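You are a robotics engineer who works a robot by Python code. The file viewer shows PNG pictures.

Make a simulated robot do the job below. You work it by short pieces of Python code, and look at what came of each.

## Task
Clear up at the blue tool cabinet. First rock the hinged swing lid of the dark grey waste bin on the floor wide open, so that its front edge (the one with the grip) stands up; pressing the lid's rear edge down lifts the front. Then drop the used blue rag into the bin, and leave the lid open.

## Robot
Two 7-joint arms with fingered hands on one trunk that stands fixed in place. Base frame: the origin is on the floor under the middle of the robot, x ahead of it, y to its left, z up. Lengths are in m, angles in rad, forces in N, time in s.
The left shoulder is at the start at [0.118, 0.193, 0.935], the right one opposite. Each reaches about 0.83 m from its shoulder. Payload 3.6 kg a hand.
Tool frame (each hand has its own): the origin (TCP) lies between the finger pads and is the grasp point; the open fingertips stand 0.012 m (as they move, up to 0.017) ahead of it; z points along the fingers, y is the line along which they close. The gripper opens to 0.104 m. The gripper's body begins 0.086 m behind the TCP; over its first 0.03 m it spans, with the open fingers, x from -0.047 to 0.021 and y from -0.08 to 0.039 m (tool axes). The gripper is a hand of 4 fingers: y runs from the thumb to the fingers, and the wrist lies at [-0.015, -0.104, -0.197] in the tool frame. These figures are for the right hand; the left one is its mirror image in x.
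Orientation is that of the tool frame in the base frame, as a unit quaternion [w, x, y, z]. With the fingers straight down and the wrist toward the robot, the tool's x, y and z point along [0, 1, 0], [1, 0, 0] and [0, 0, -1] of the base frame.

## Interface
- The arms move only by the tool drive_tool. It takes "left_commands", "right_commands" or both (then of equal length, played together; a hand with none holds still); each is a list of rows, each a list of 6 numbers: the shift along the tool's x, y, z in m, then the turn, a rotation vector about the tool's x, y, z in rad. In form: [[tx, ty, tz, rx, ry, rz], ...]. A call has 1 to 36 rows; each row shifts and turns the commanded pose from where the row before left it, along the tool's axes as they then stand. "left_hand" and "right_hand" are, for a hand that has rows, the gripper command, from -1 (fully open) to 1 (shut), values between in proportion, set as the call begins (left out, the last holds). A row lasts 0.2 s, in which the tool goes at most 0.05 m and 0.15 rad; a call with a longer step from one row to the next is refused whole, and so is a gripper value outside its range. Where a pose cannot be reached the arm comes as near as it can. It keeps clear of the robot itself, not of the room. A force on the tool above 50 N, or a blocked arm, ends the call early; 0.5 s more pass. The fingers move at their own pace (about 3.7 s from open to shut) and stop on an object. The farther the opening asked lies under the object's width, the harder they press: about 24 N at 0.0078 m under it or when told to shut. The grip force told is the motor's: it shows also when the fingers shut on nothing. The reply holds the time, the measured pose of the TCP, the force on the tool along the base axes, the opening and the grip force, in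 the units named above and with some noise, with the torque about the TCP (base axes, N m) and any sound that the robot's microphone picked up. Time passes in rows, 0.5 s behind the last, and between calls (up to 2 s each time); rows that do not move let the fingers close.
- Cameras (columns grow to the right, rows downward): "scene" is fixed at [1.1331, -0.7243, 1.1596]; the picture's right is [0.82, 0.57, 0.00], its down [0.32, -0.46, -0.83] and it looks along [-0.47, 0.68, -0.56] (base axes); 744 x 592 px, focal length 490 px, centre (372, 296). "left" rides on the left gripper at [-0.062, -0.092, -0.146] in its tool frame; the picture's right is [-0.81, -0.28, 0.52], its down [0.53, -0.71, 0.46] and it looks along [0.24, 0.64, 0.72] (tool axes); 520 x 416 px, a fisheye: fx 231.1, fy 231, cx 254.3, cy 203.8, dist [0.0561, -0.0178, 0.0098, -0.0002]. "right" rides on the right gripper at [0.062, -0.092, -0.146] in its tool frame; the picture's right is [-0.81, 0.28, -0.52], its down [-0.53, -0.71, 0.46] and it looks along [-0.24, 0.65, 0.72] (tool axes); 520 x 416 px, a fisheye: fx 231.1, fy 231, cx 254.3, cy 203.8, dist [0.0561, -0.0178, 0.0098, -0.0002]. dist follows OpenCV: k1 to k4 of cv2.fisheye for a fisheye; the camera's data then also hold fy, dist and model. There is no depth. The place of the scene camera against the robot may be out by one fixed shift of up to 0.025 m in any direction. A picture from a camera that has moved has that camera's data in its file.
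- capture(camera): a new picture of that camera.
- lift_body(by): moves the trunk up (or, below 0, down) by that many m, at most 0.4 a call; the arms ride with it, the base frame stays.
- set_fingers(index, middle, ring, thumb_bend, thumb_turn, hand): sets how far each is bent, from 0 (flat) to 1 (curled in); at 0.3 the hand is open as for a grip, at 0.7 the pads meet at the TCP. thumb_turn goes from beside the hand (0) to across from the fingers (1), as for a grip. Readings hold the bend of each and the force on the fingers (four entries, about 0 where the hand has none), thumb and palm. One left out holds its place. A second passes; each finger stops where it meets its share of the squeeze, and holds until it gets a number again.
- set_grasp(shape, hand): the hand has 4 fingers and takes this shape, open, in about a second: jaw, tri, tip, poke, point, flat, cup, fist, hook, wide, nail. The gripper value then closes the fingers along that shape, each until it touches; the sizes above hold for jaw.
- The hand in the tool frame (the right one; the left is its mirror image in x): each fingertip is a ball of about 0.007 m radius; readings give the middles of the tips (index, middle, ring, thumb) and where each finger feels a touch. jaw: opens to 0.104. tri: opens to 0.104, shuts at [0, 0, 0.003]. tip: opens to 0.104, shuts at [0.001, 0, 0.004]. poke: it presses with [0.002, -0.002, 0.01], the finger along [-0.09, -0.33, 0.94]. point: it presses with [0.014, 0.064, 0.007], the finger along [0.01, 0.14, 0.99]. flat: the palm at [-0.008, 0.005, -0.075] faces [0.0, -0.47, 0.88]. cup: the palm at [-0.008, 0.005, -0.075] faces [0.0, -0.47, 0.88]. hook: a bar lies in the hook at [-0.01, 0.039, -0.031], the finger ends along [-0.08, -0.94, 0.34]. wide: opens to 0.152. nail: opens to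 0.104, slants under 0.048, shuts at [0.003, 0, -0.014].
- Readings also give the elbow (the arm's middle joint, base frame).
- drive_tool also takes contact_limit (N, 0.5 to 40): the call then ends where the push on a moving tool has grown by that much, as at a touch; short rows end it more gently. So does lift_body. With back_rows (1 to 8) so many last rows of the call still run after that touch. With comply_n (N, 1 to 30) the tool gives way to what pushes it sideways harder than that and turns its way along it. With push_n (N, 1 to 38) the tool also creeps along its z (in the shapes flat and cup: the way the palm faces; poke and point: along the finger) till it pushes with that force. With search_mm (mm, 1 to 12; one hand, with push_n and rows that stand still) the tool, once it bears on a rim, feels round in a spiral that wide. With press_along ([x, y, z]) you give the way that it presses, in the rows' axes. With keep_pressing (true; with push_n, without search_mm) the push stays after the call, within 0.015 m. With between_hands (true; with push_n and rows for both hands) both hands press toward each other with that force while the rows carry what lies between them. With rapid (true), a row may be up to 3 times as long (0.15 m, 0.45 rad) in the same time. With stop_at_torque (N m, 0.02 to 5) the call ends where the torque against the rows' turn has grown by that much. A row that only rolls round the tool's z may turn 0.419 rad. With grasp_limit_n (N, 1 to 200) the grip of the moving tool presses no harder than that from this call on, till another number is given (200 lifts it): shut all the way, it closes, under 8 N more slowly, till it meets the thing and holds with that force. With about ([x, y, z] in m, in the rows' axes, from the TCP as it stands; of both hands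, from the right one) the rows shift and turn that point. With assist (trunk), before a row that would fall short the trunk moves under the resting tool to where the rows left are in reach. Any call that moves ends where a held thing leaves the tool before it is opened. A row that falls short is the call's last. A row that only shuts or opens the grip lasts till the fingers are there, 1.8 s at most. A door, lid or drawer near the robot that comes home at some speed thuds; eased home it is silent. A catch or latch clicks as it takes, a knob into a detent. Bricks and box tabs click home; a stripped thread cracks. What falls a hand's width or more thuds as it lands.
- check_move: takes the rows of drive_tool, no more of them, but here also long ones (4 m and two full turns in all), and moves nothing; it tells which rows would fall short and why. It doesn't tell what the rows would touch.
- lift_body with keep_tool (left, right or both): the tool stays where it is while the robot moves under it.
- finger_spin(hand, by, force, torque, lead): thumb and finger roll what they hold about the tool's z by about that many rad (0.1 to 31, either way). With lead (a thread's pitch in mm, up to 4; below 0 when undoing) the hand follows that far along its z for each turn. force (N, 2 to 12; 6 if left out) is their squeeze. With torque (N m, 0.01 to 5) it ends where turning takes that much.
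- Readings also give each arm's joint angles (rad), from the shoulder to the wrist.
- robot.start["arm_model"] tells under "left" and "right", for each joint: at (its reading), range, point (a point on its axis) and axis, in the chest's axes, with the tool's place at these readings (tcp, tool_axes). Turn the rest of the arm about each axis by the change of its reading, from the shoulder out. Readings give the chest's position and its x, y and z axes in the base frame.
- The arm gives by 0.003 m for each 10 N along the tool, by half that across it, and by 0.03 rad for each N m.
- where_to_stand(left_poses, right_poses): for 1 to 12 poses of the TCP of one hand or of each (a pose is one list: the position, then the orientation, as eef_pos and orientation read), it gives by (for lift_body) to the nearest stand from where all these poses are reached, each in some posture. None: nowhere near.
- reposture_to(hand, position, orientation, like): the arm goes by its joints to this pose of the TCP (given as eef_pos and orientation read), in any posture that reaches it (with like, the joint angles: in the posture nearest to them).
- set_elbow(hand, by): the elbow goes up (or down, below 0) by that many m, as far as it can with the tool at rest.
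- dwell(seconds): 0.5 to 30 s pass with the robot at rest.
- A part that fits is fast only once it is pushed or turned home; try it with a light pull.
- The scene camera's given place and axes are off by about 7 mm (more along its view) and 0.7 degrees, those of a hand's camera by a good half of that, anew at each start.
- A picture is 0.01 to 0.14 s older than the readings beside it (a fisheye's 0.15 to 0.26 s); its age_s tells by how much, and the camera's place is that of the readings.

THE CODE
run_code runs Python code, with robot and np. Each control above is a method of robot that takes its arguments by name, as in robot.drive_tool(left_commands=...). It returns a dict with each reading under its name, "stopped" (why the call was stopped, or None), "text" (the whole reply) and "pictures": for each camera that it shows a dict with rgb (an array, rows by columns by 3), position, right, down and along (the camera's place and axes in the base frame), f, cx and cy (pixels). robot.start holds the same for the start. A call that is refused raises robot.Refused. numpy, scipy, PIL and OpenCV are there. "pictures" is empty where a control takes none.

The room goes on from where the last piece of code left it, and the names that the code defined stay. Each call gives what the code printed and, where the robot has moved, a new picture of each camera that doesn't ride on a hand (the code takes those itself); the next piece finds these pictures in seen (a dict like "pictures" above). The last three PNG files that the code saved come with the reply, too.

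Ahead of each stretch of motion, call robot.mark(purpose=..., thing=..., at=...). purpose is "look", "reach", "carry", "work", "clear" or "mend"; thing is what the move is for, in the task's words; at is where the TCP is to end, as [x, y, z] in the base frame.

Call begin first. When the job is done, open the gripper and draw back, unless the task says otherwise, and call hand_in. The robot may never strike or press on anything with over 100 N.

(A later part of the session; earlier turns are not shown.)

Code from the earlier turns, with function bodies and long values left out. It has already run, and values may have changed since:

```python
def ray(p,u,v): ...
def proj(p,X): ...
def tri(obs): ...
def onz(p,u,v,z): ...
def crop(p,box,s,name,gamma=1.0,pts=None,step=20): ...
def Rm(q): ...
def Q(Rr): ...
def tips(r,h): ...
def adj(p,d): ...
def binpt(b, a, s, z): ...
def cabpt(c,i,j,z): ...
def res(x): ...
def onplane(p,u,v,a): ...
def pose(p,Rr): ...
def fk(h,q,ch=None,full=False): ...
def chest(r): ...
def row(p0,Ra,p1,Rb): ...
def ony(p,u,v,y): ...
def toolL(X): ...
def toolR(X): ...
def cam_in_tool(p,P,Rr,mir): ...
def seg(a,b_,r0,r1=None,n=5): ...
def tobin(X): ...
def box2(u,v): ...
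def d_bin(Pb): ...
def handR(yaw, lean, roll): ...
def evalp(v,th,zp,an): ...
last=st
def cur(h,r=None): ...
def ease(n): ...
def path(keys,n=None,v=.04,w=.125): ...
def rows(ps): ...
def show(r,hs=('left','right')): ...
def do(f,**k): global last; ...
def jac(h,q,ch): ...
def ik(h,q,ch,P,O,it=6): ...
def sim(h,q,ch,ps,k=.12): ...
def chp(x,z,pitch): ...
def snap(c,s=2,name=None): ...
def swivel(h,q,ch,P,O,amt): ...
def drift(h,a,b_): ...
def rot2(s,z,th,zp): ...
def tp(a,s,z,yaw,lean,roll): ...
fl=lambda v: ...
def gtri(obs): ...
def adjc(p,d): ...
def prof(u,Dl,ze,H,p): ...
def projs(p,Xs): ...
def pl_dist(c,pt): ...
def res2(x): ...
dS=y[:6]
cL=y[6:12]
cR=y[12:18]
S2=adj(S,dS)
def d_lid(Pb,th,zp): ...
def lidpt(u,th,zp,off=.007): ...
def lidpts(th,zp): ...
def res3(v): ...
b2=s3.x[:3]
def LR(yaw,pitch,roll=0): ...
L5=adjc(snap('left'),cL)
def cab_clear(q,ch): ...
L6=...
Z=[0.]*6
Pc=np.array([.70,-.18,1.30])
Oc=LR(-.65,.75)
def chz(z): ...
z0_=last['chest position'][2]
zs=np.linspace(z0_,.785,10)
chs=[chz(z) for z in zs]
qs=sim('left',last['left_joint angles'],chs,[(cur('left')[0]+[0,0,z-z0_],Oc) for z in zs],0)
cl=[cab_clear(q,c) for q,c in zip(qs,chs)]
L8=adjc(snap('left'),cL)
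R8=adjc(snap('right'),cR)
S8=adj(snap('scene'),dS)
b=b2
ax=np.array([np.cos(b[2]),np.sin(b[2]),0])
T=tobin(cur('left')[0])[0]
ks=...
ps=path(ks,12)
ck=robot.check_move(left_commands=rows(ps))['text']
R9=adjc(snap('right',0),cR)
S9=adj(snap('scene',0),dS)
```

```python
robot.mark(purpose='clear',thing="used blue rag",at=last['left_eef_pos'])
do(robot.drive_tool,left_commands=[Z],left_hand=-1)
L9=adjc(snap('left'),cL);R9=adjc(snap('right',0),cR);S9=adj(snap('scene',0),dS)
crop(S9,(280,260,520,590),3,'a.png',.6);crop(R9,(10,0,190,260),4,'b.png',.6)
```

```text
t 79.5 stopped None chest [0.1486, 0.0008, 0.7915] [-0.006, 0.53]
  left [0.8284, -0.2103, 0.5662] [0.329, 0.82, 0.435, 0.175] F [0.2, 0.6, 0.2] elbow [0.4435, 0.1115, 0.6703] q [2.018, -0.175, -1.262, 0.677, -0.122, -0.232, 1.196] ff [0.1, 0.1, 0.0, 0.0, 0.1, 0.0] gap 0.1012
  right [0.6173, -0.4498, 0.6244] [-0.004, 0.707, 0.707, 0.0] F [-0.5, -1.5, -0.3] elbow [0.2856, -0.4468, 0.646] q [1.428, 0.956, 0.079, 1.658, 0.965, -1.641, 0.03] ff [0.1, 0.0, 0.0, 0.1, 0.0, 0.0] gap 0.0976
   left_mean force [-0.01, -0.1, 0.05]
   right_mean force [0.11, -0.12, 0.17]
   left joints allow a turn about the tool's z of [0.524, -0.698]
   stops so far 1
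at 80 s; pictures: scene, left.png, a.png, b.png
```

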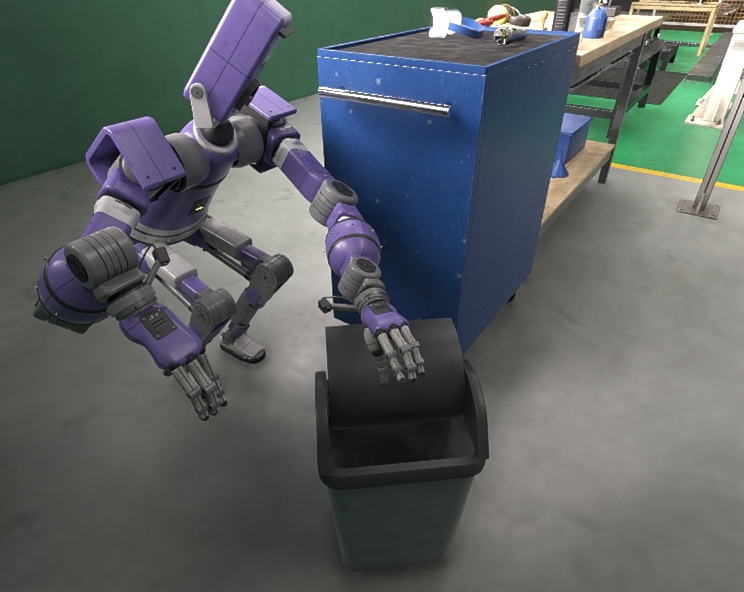

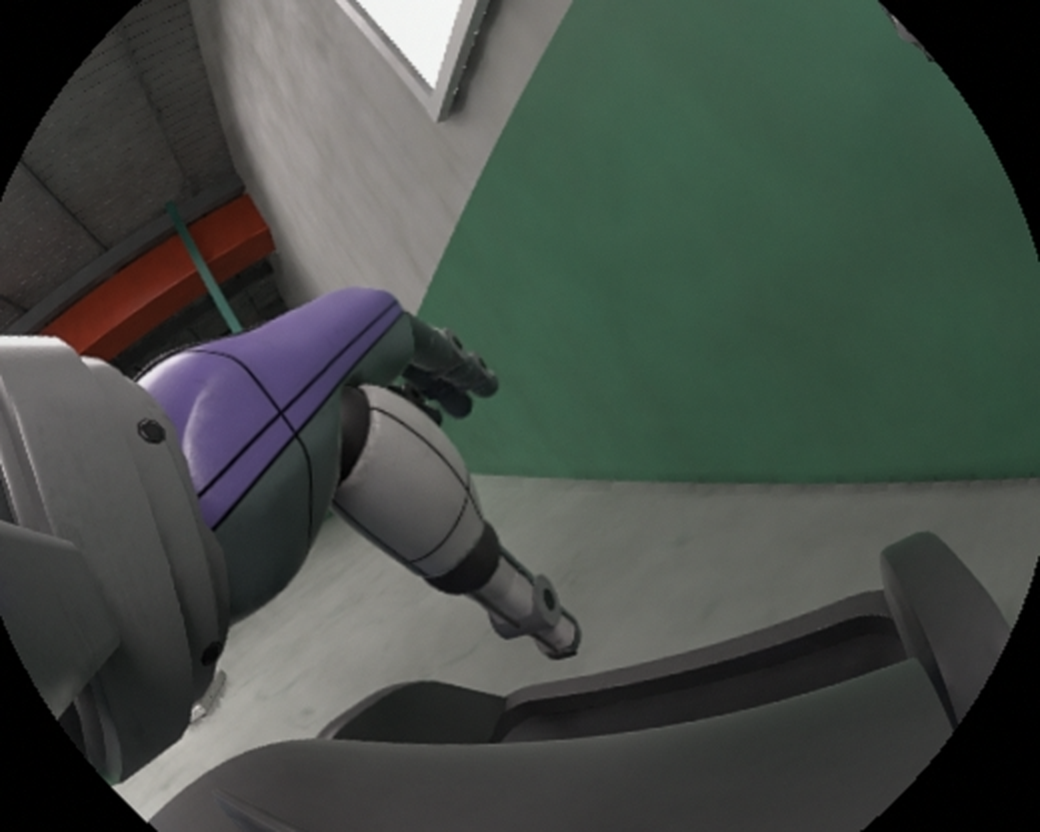

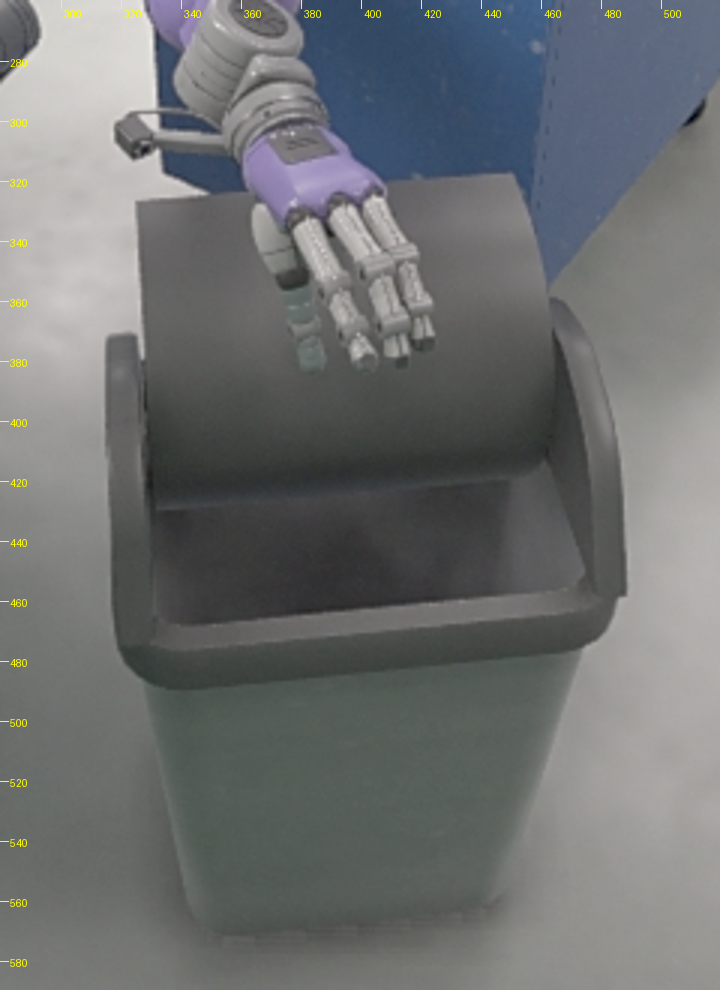

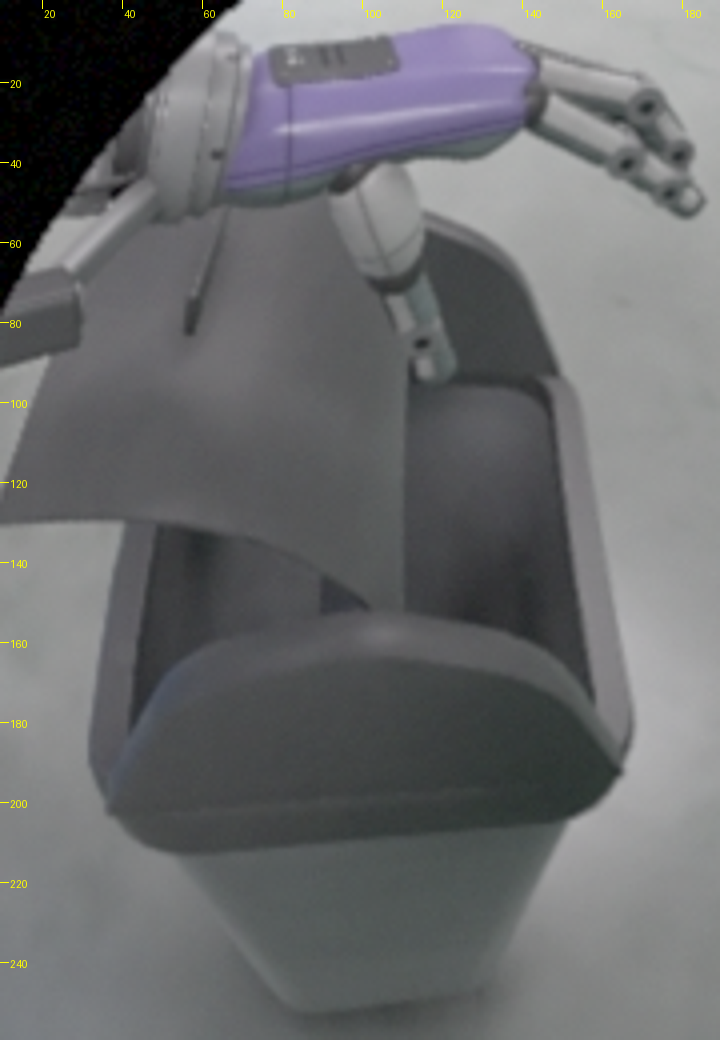

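```python
Pe=np.array([.765,-.205,.77]);Oe=LR(-.55,.6)
ps=path([cur('left'),(np.array([.818,-.207,.65]),LR(-.58,.72)),(Pe,Oe)],7)
qs=sim('left',last['left_joint angles'],chest(last),ps[1:],0)
cl=[cab_clear(swivel('left',qs[-1],chest(last),Pe,Oe,a_),chest(last)) for a_ in(0.01,.3,.5)];print(cl)
ck=robot.check_move(left_commands=rows(ps))['text'];print(ck[:100])
if ck.startswith('every') and min(cl)>.03:
    robot.mark(purpose='clear',thing="waste bin",at=fl(Pe))
    do(robot.drive_tool,left_commands=rows(ps))
L9=adjc(snap('left'),cL);R9=adjc(snap('right'),cR);S9=adj(snap('scene',0),dS)
crop(S9,(280,260,520,590),3,'a.png',.6,lidpts(1.065,.483))
```

```text
[np.float64(0.028), np.float64(0.018), np.float64(0.016)]
every row is in reach
left fingertips at the last pose, as now bent (base frame): [[0.806, -0.235, 0
at 84 s; pictures: scene, left.png, right.png, a.png
```

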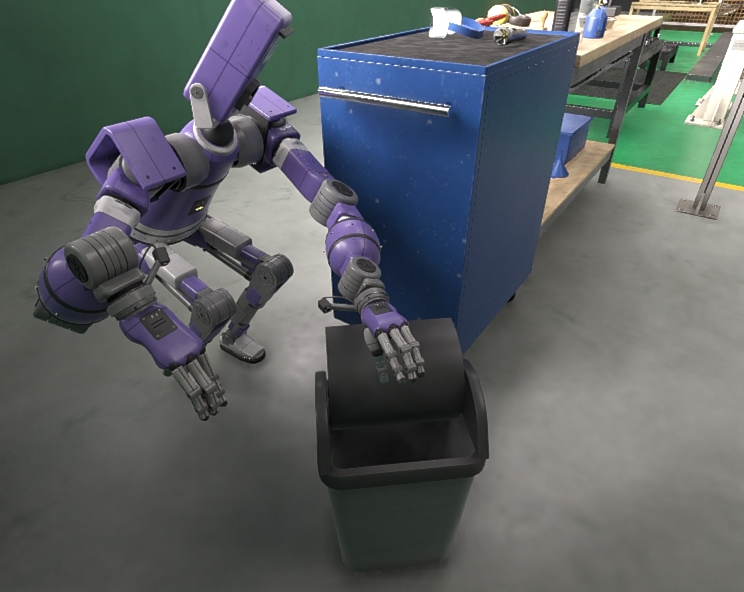

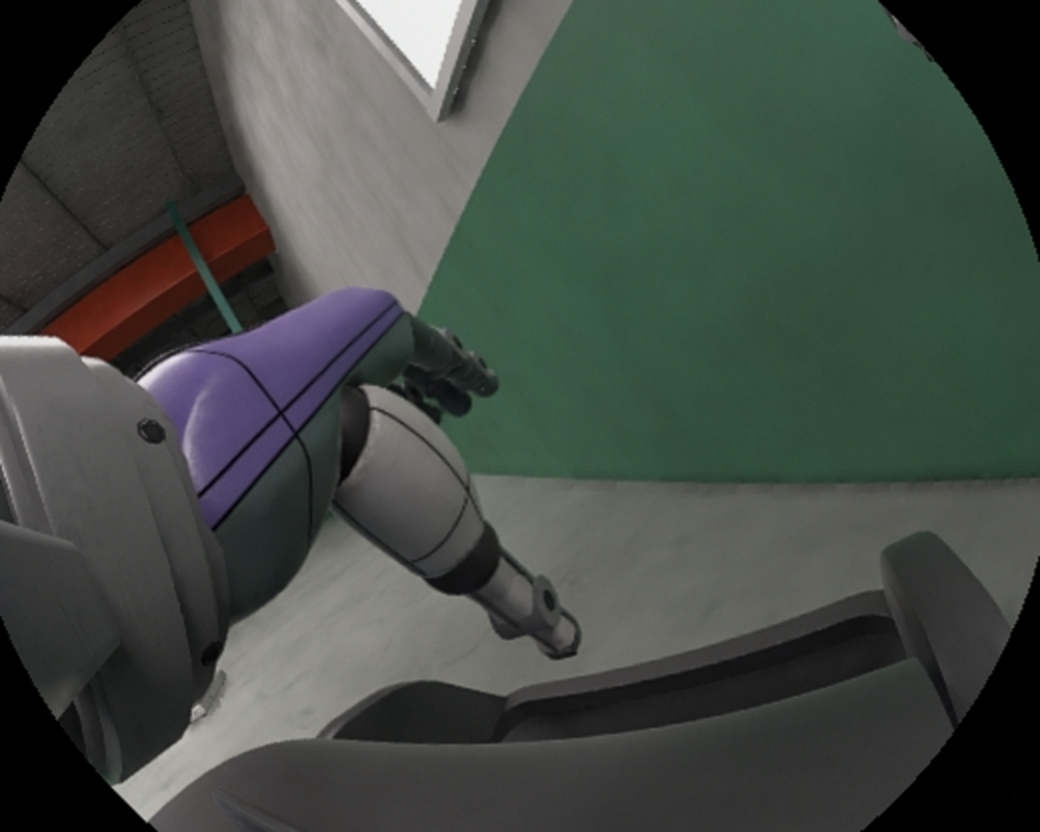

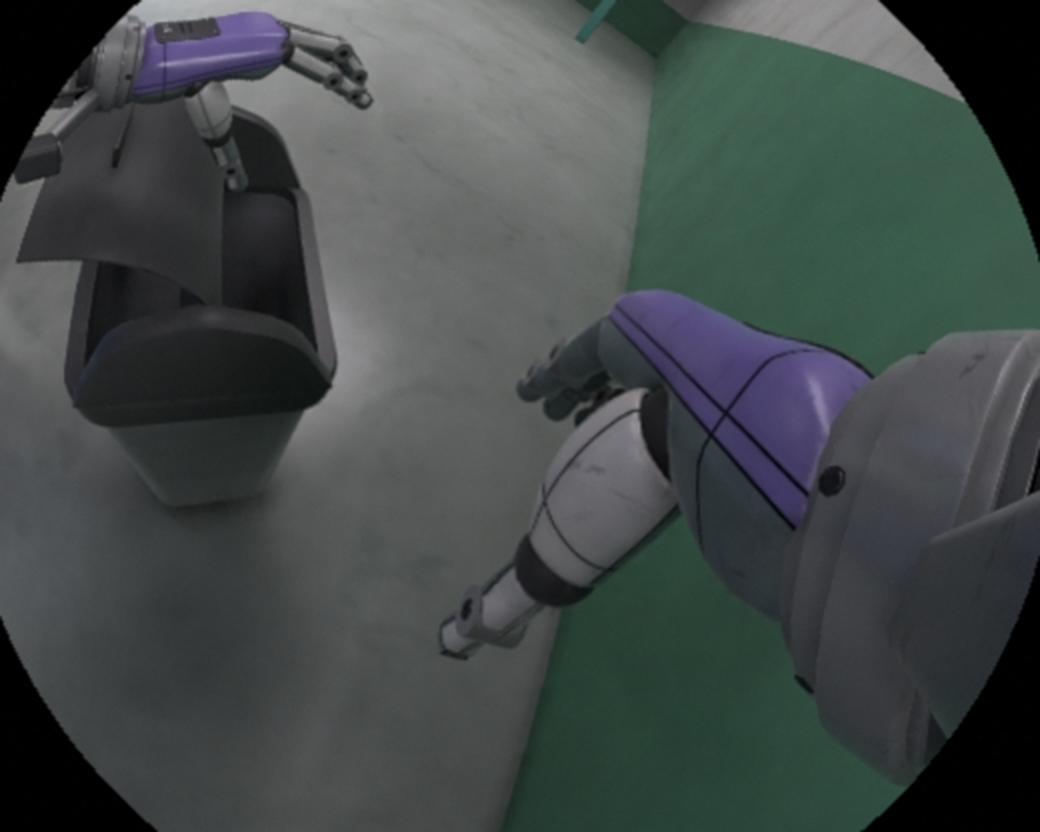

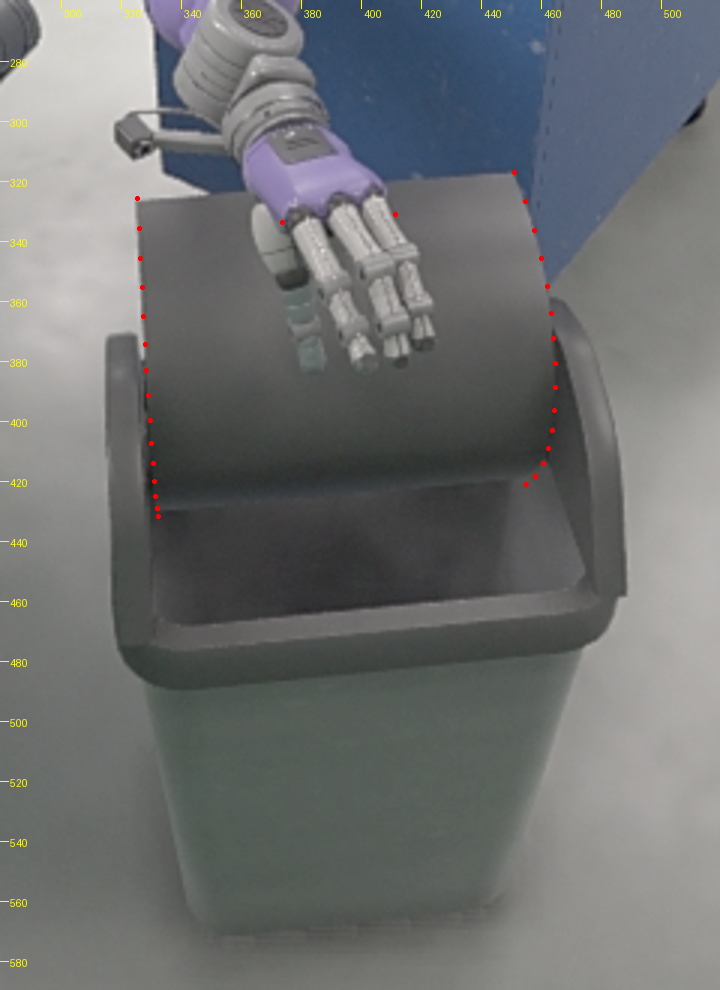

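```python
for Pe in([.78,-.225,.75],[.785,-.235,.745],[.795,-.24,.74]):
    Pe=np.array(Pe);Oe=LR(-.58,.58)
    ps=path([cur('left'),(np.array([.82,-.215,.645]),LR(-.59,.7)),(Pe,Oe)],6)
    qs=sim('left',last['left_joint angles'],chest(last),ps[1:],0)
    cl=[cab_clear(swivel('left',qs[-1],chest(last),Pe,Oe,a_),chest(last)) for a_ in(0.01,.3,.5)]
    ck=robot.check_move(left_commands=rows(ps))['text'];print(Pe,cl,ck[:60])
    if ck.startswith('every') and min(cl)>.035:
        robot.mark(purpose='clear',thing="waste bin",at=fl(Pe))
        do(robot.drive_tool,left_commands=rows(ps));break
L9=adjc(snap('left'),cL);R9=adjc(snap('right'),cR);S9=adj(snap('scene',0),dS)
crop(S9,(280,260,520,590),3,'a.png',.6,lidpts(1.065,.483))
```

```text
[ 0.78  -0.225  0.75 ] [np.float64(0.047), np.float64(0.039), np.float64(0.037)] every row is in reach
left fingertips at the last pose, as n
t 87.4 stopped None chest [0.1485, 0.0006, 0.7936] [-0.006, 0.53]
  left [0.7817, -0.2218, 0.7508] [0.25, 0.843, 0.457, 0.134] F [1.3, 0.6, 0.3] elbow [0.465, 0.136, 0.8326] q [2.569, -0.087, -1.56, 0.983, 0.887, -0.656, 0.895] ff [0.0, 0.0, 0.0, 0.0, 0.0, 0.0] gap 0.1012
  right [0.6171, -0.4499, 0.6246] [-0.003, 0.707, 0.707, 0.0] F [0.3, 0.4, 0.8] elbow [0.2849, -0.4481, 0.6456] q [1.424, 0.956, 0.08, 1.658, 0.963, -1.637, 0.03] ff [0.1, 0.0, 0.1, 0.0, 0.0, 0.1] gap 0.0976
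   left joints allow a turn about the tool's z of [0.175, -0.873]
   stops so far 1
at 89 s; pictures: scene, left.png, right.png, a.png
```

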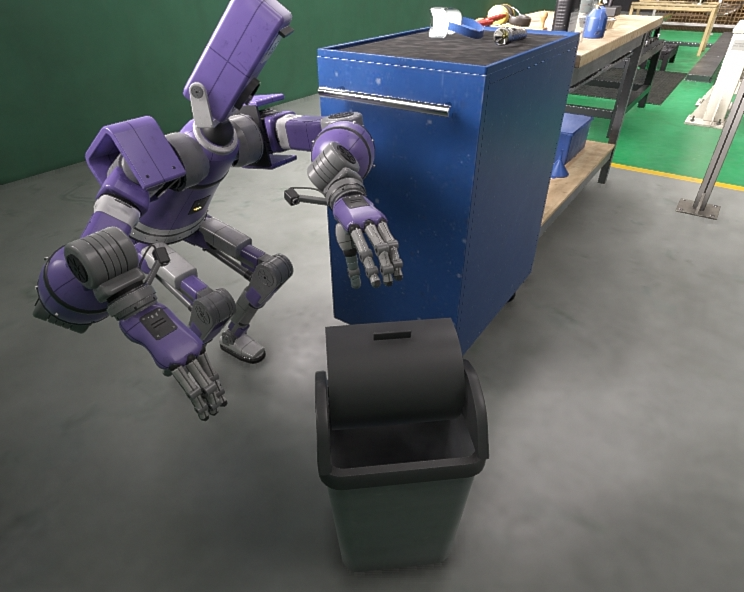

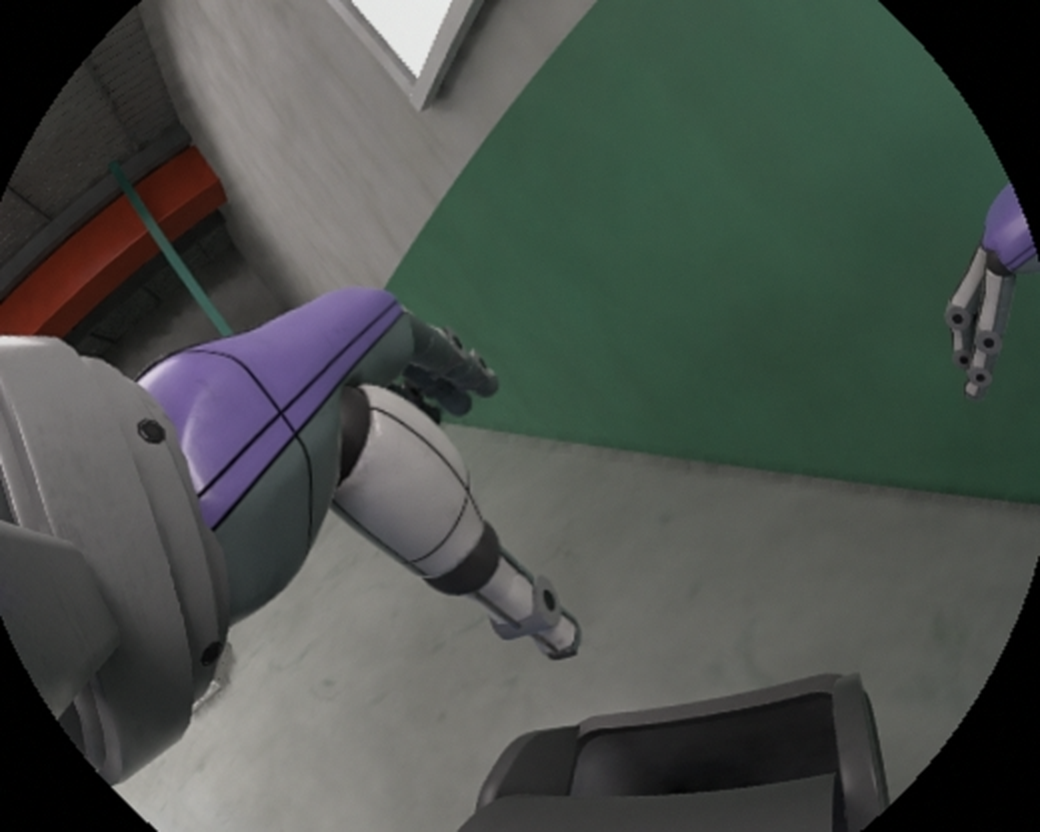

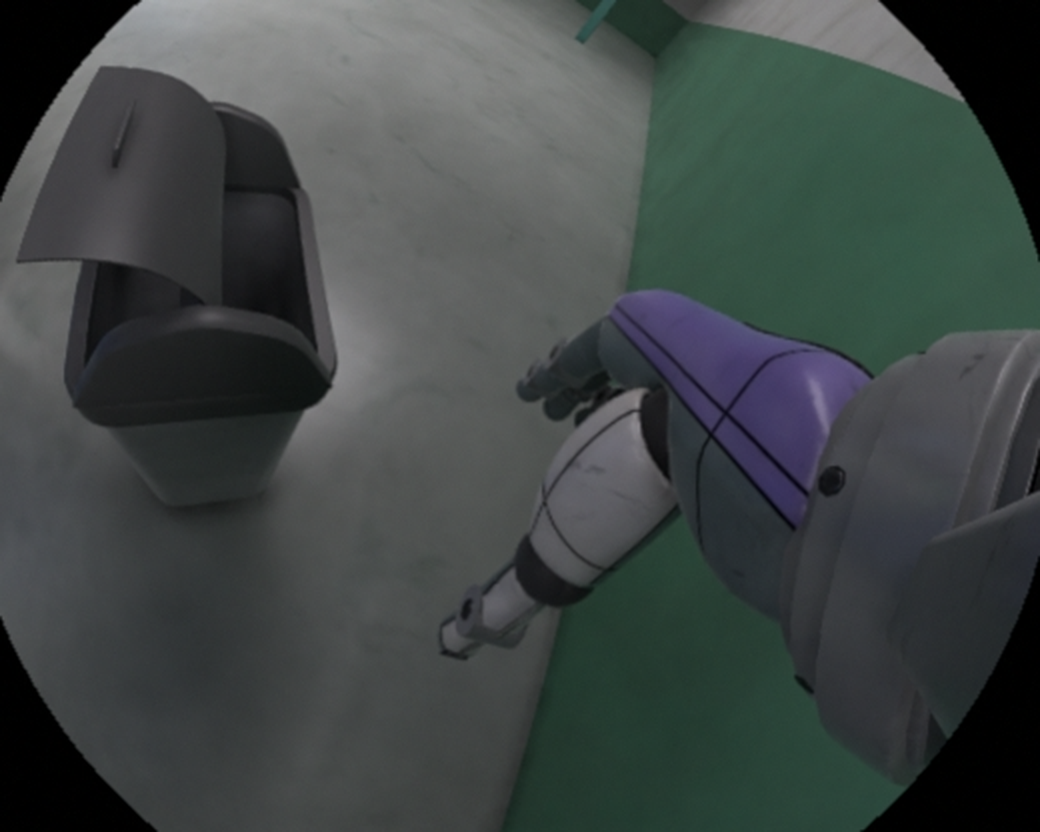

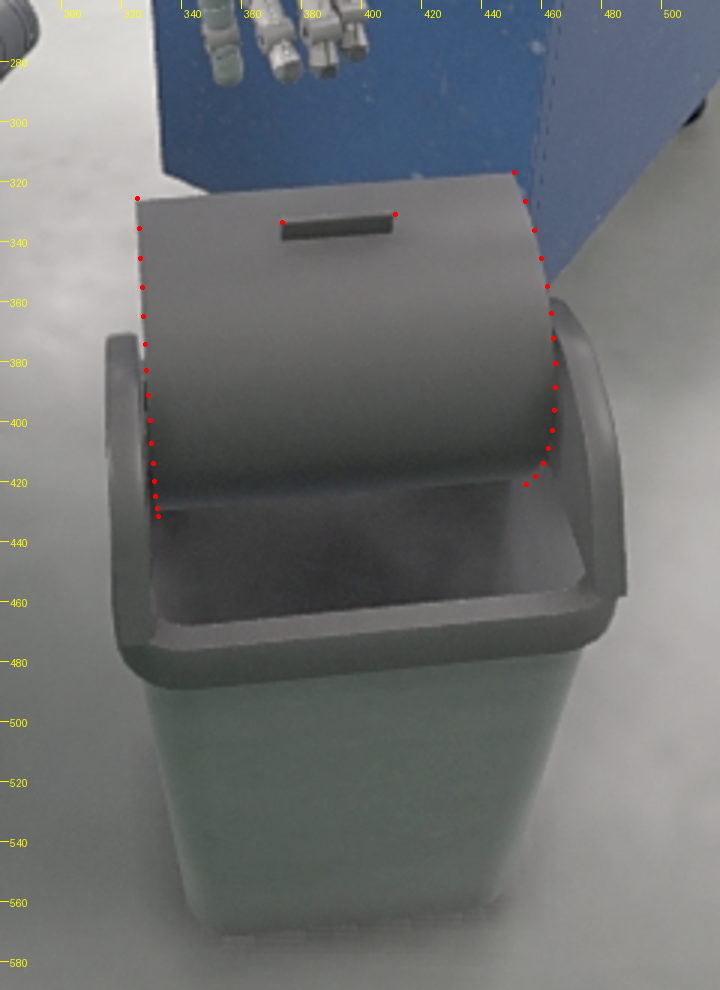

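Request:
hand_in()

```text
Handed in.
```

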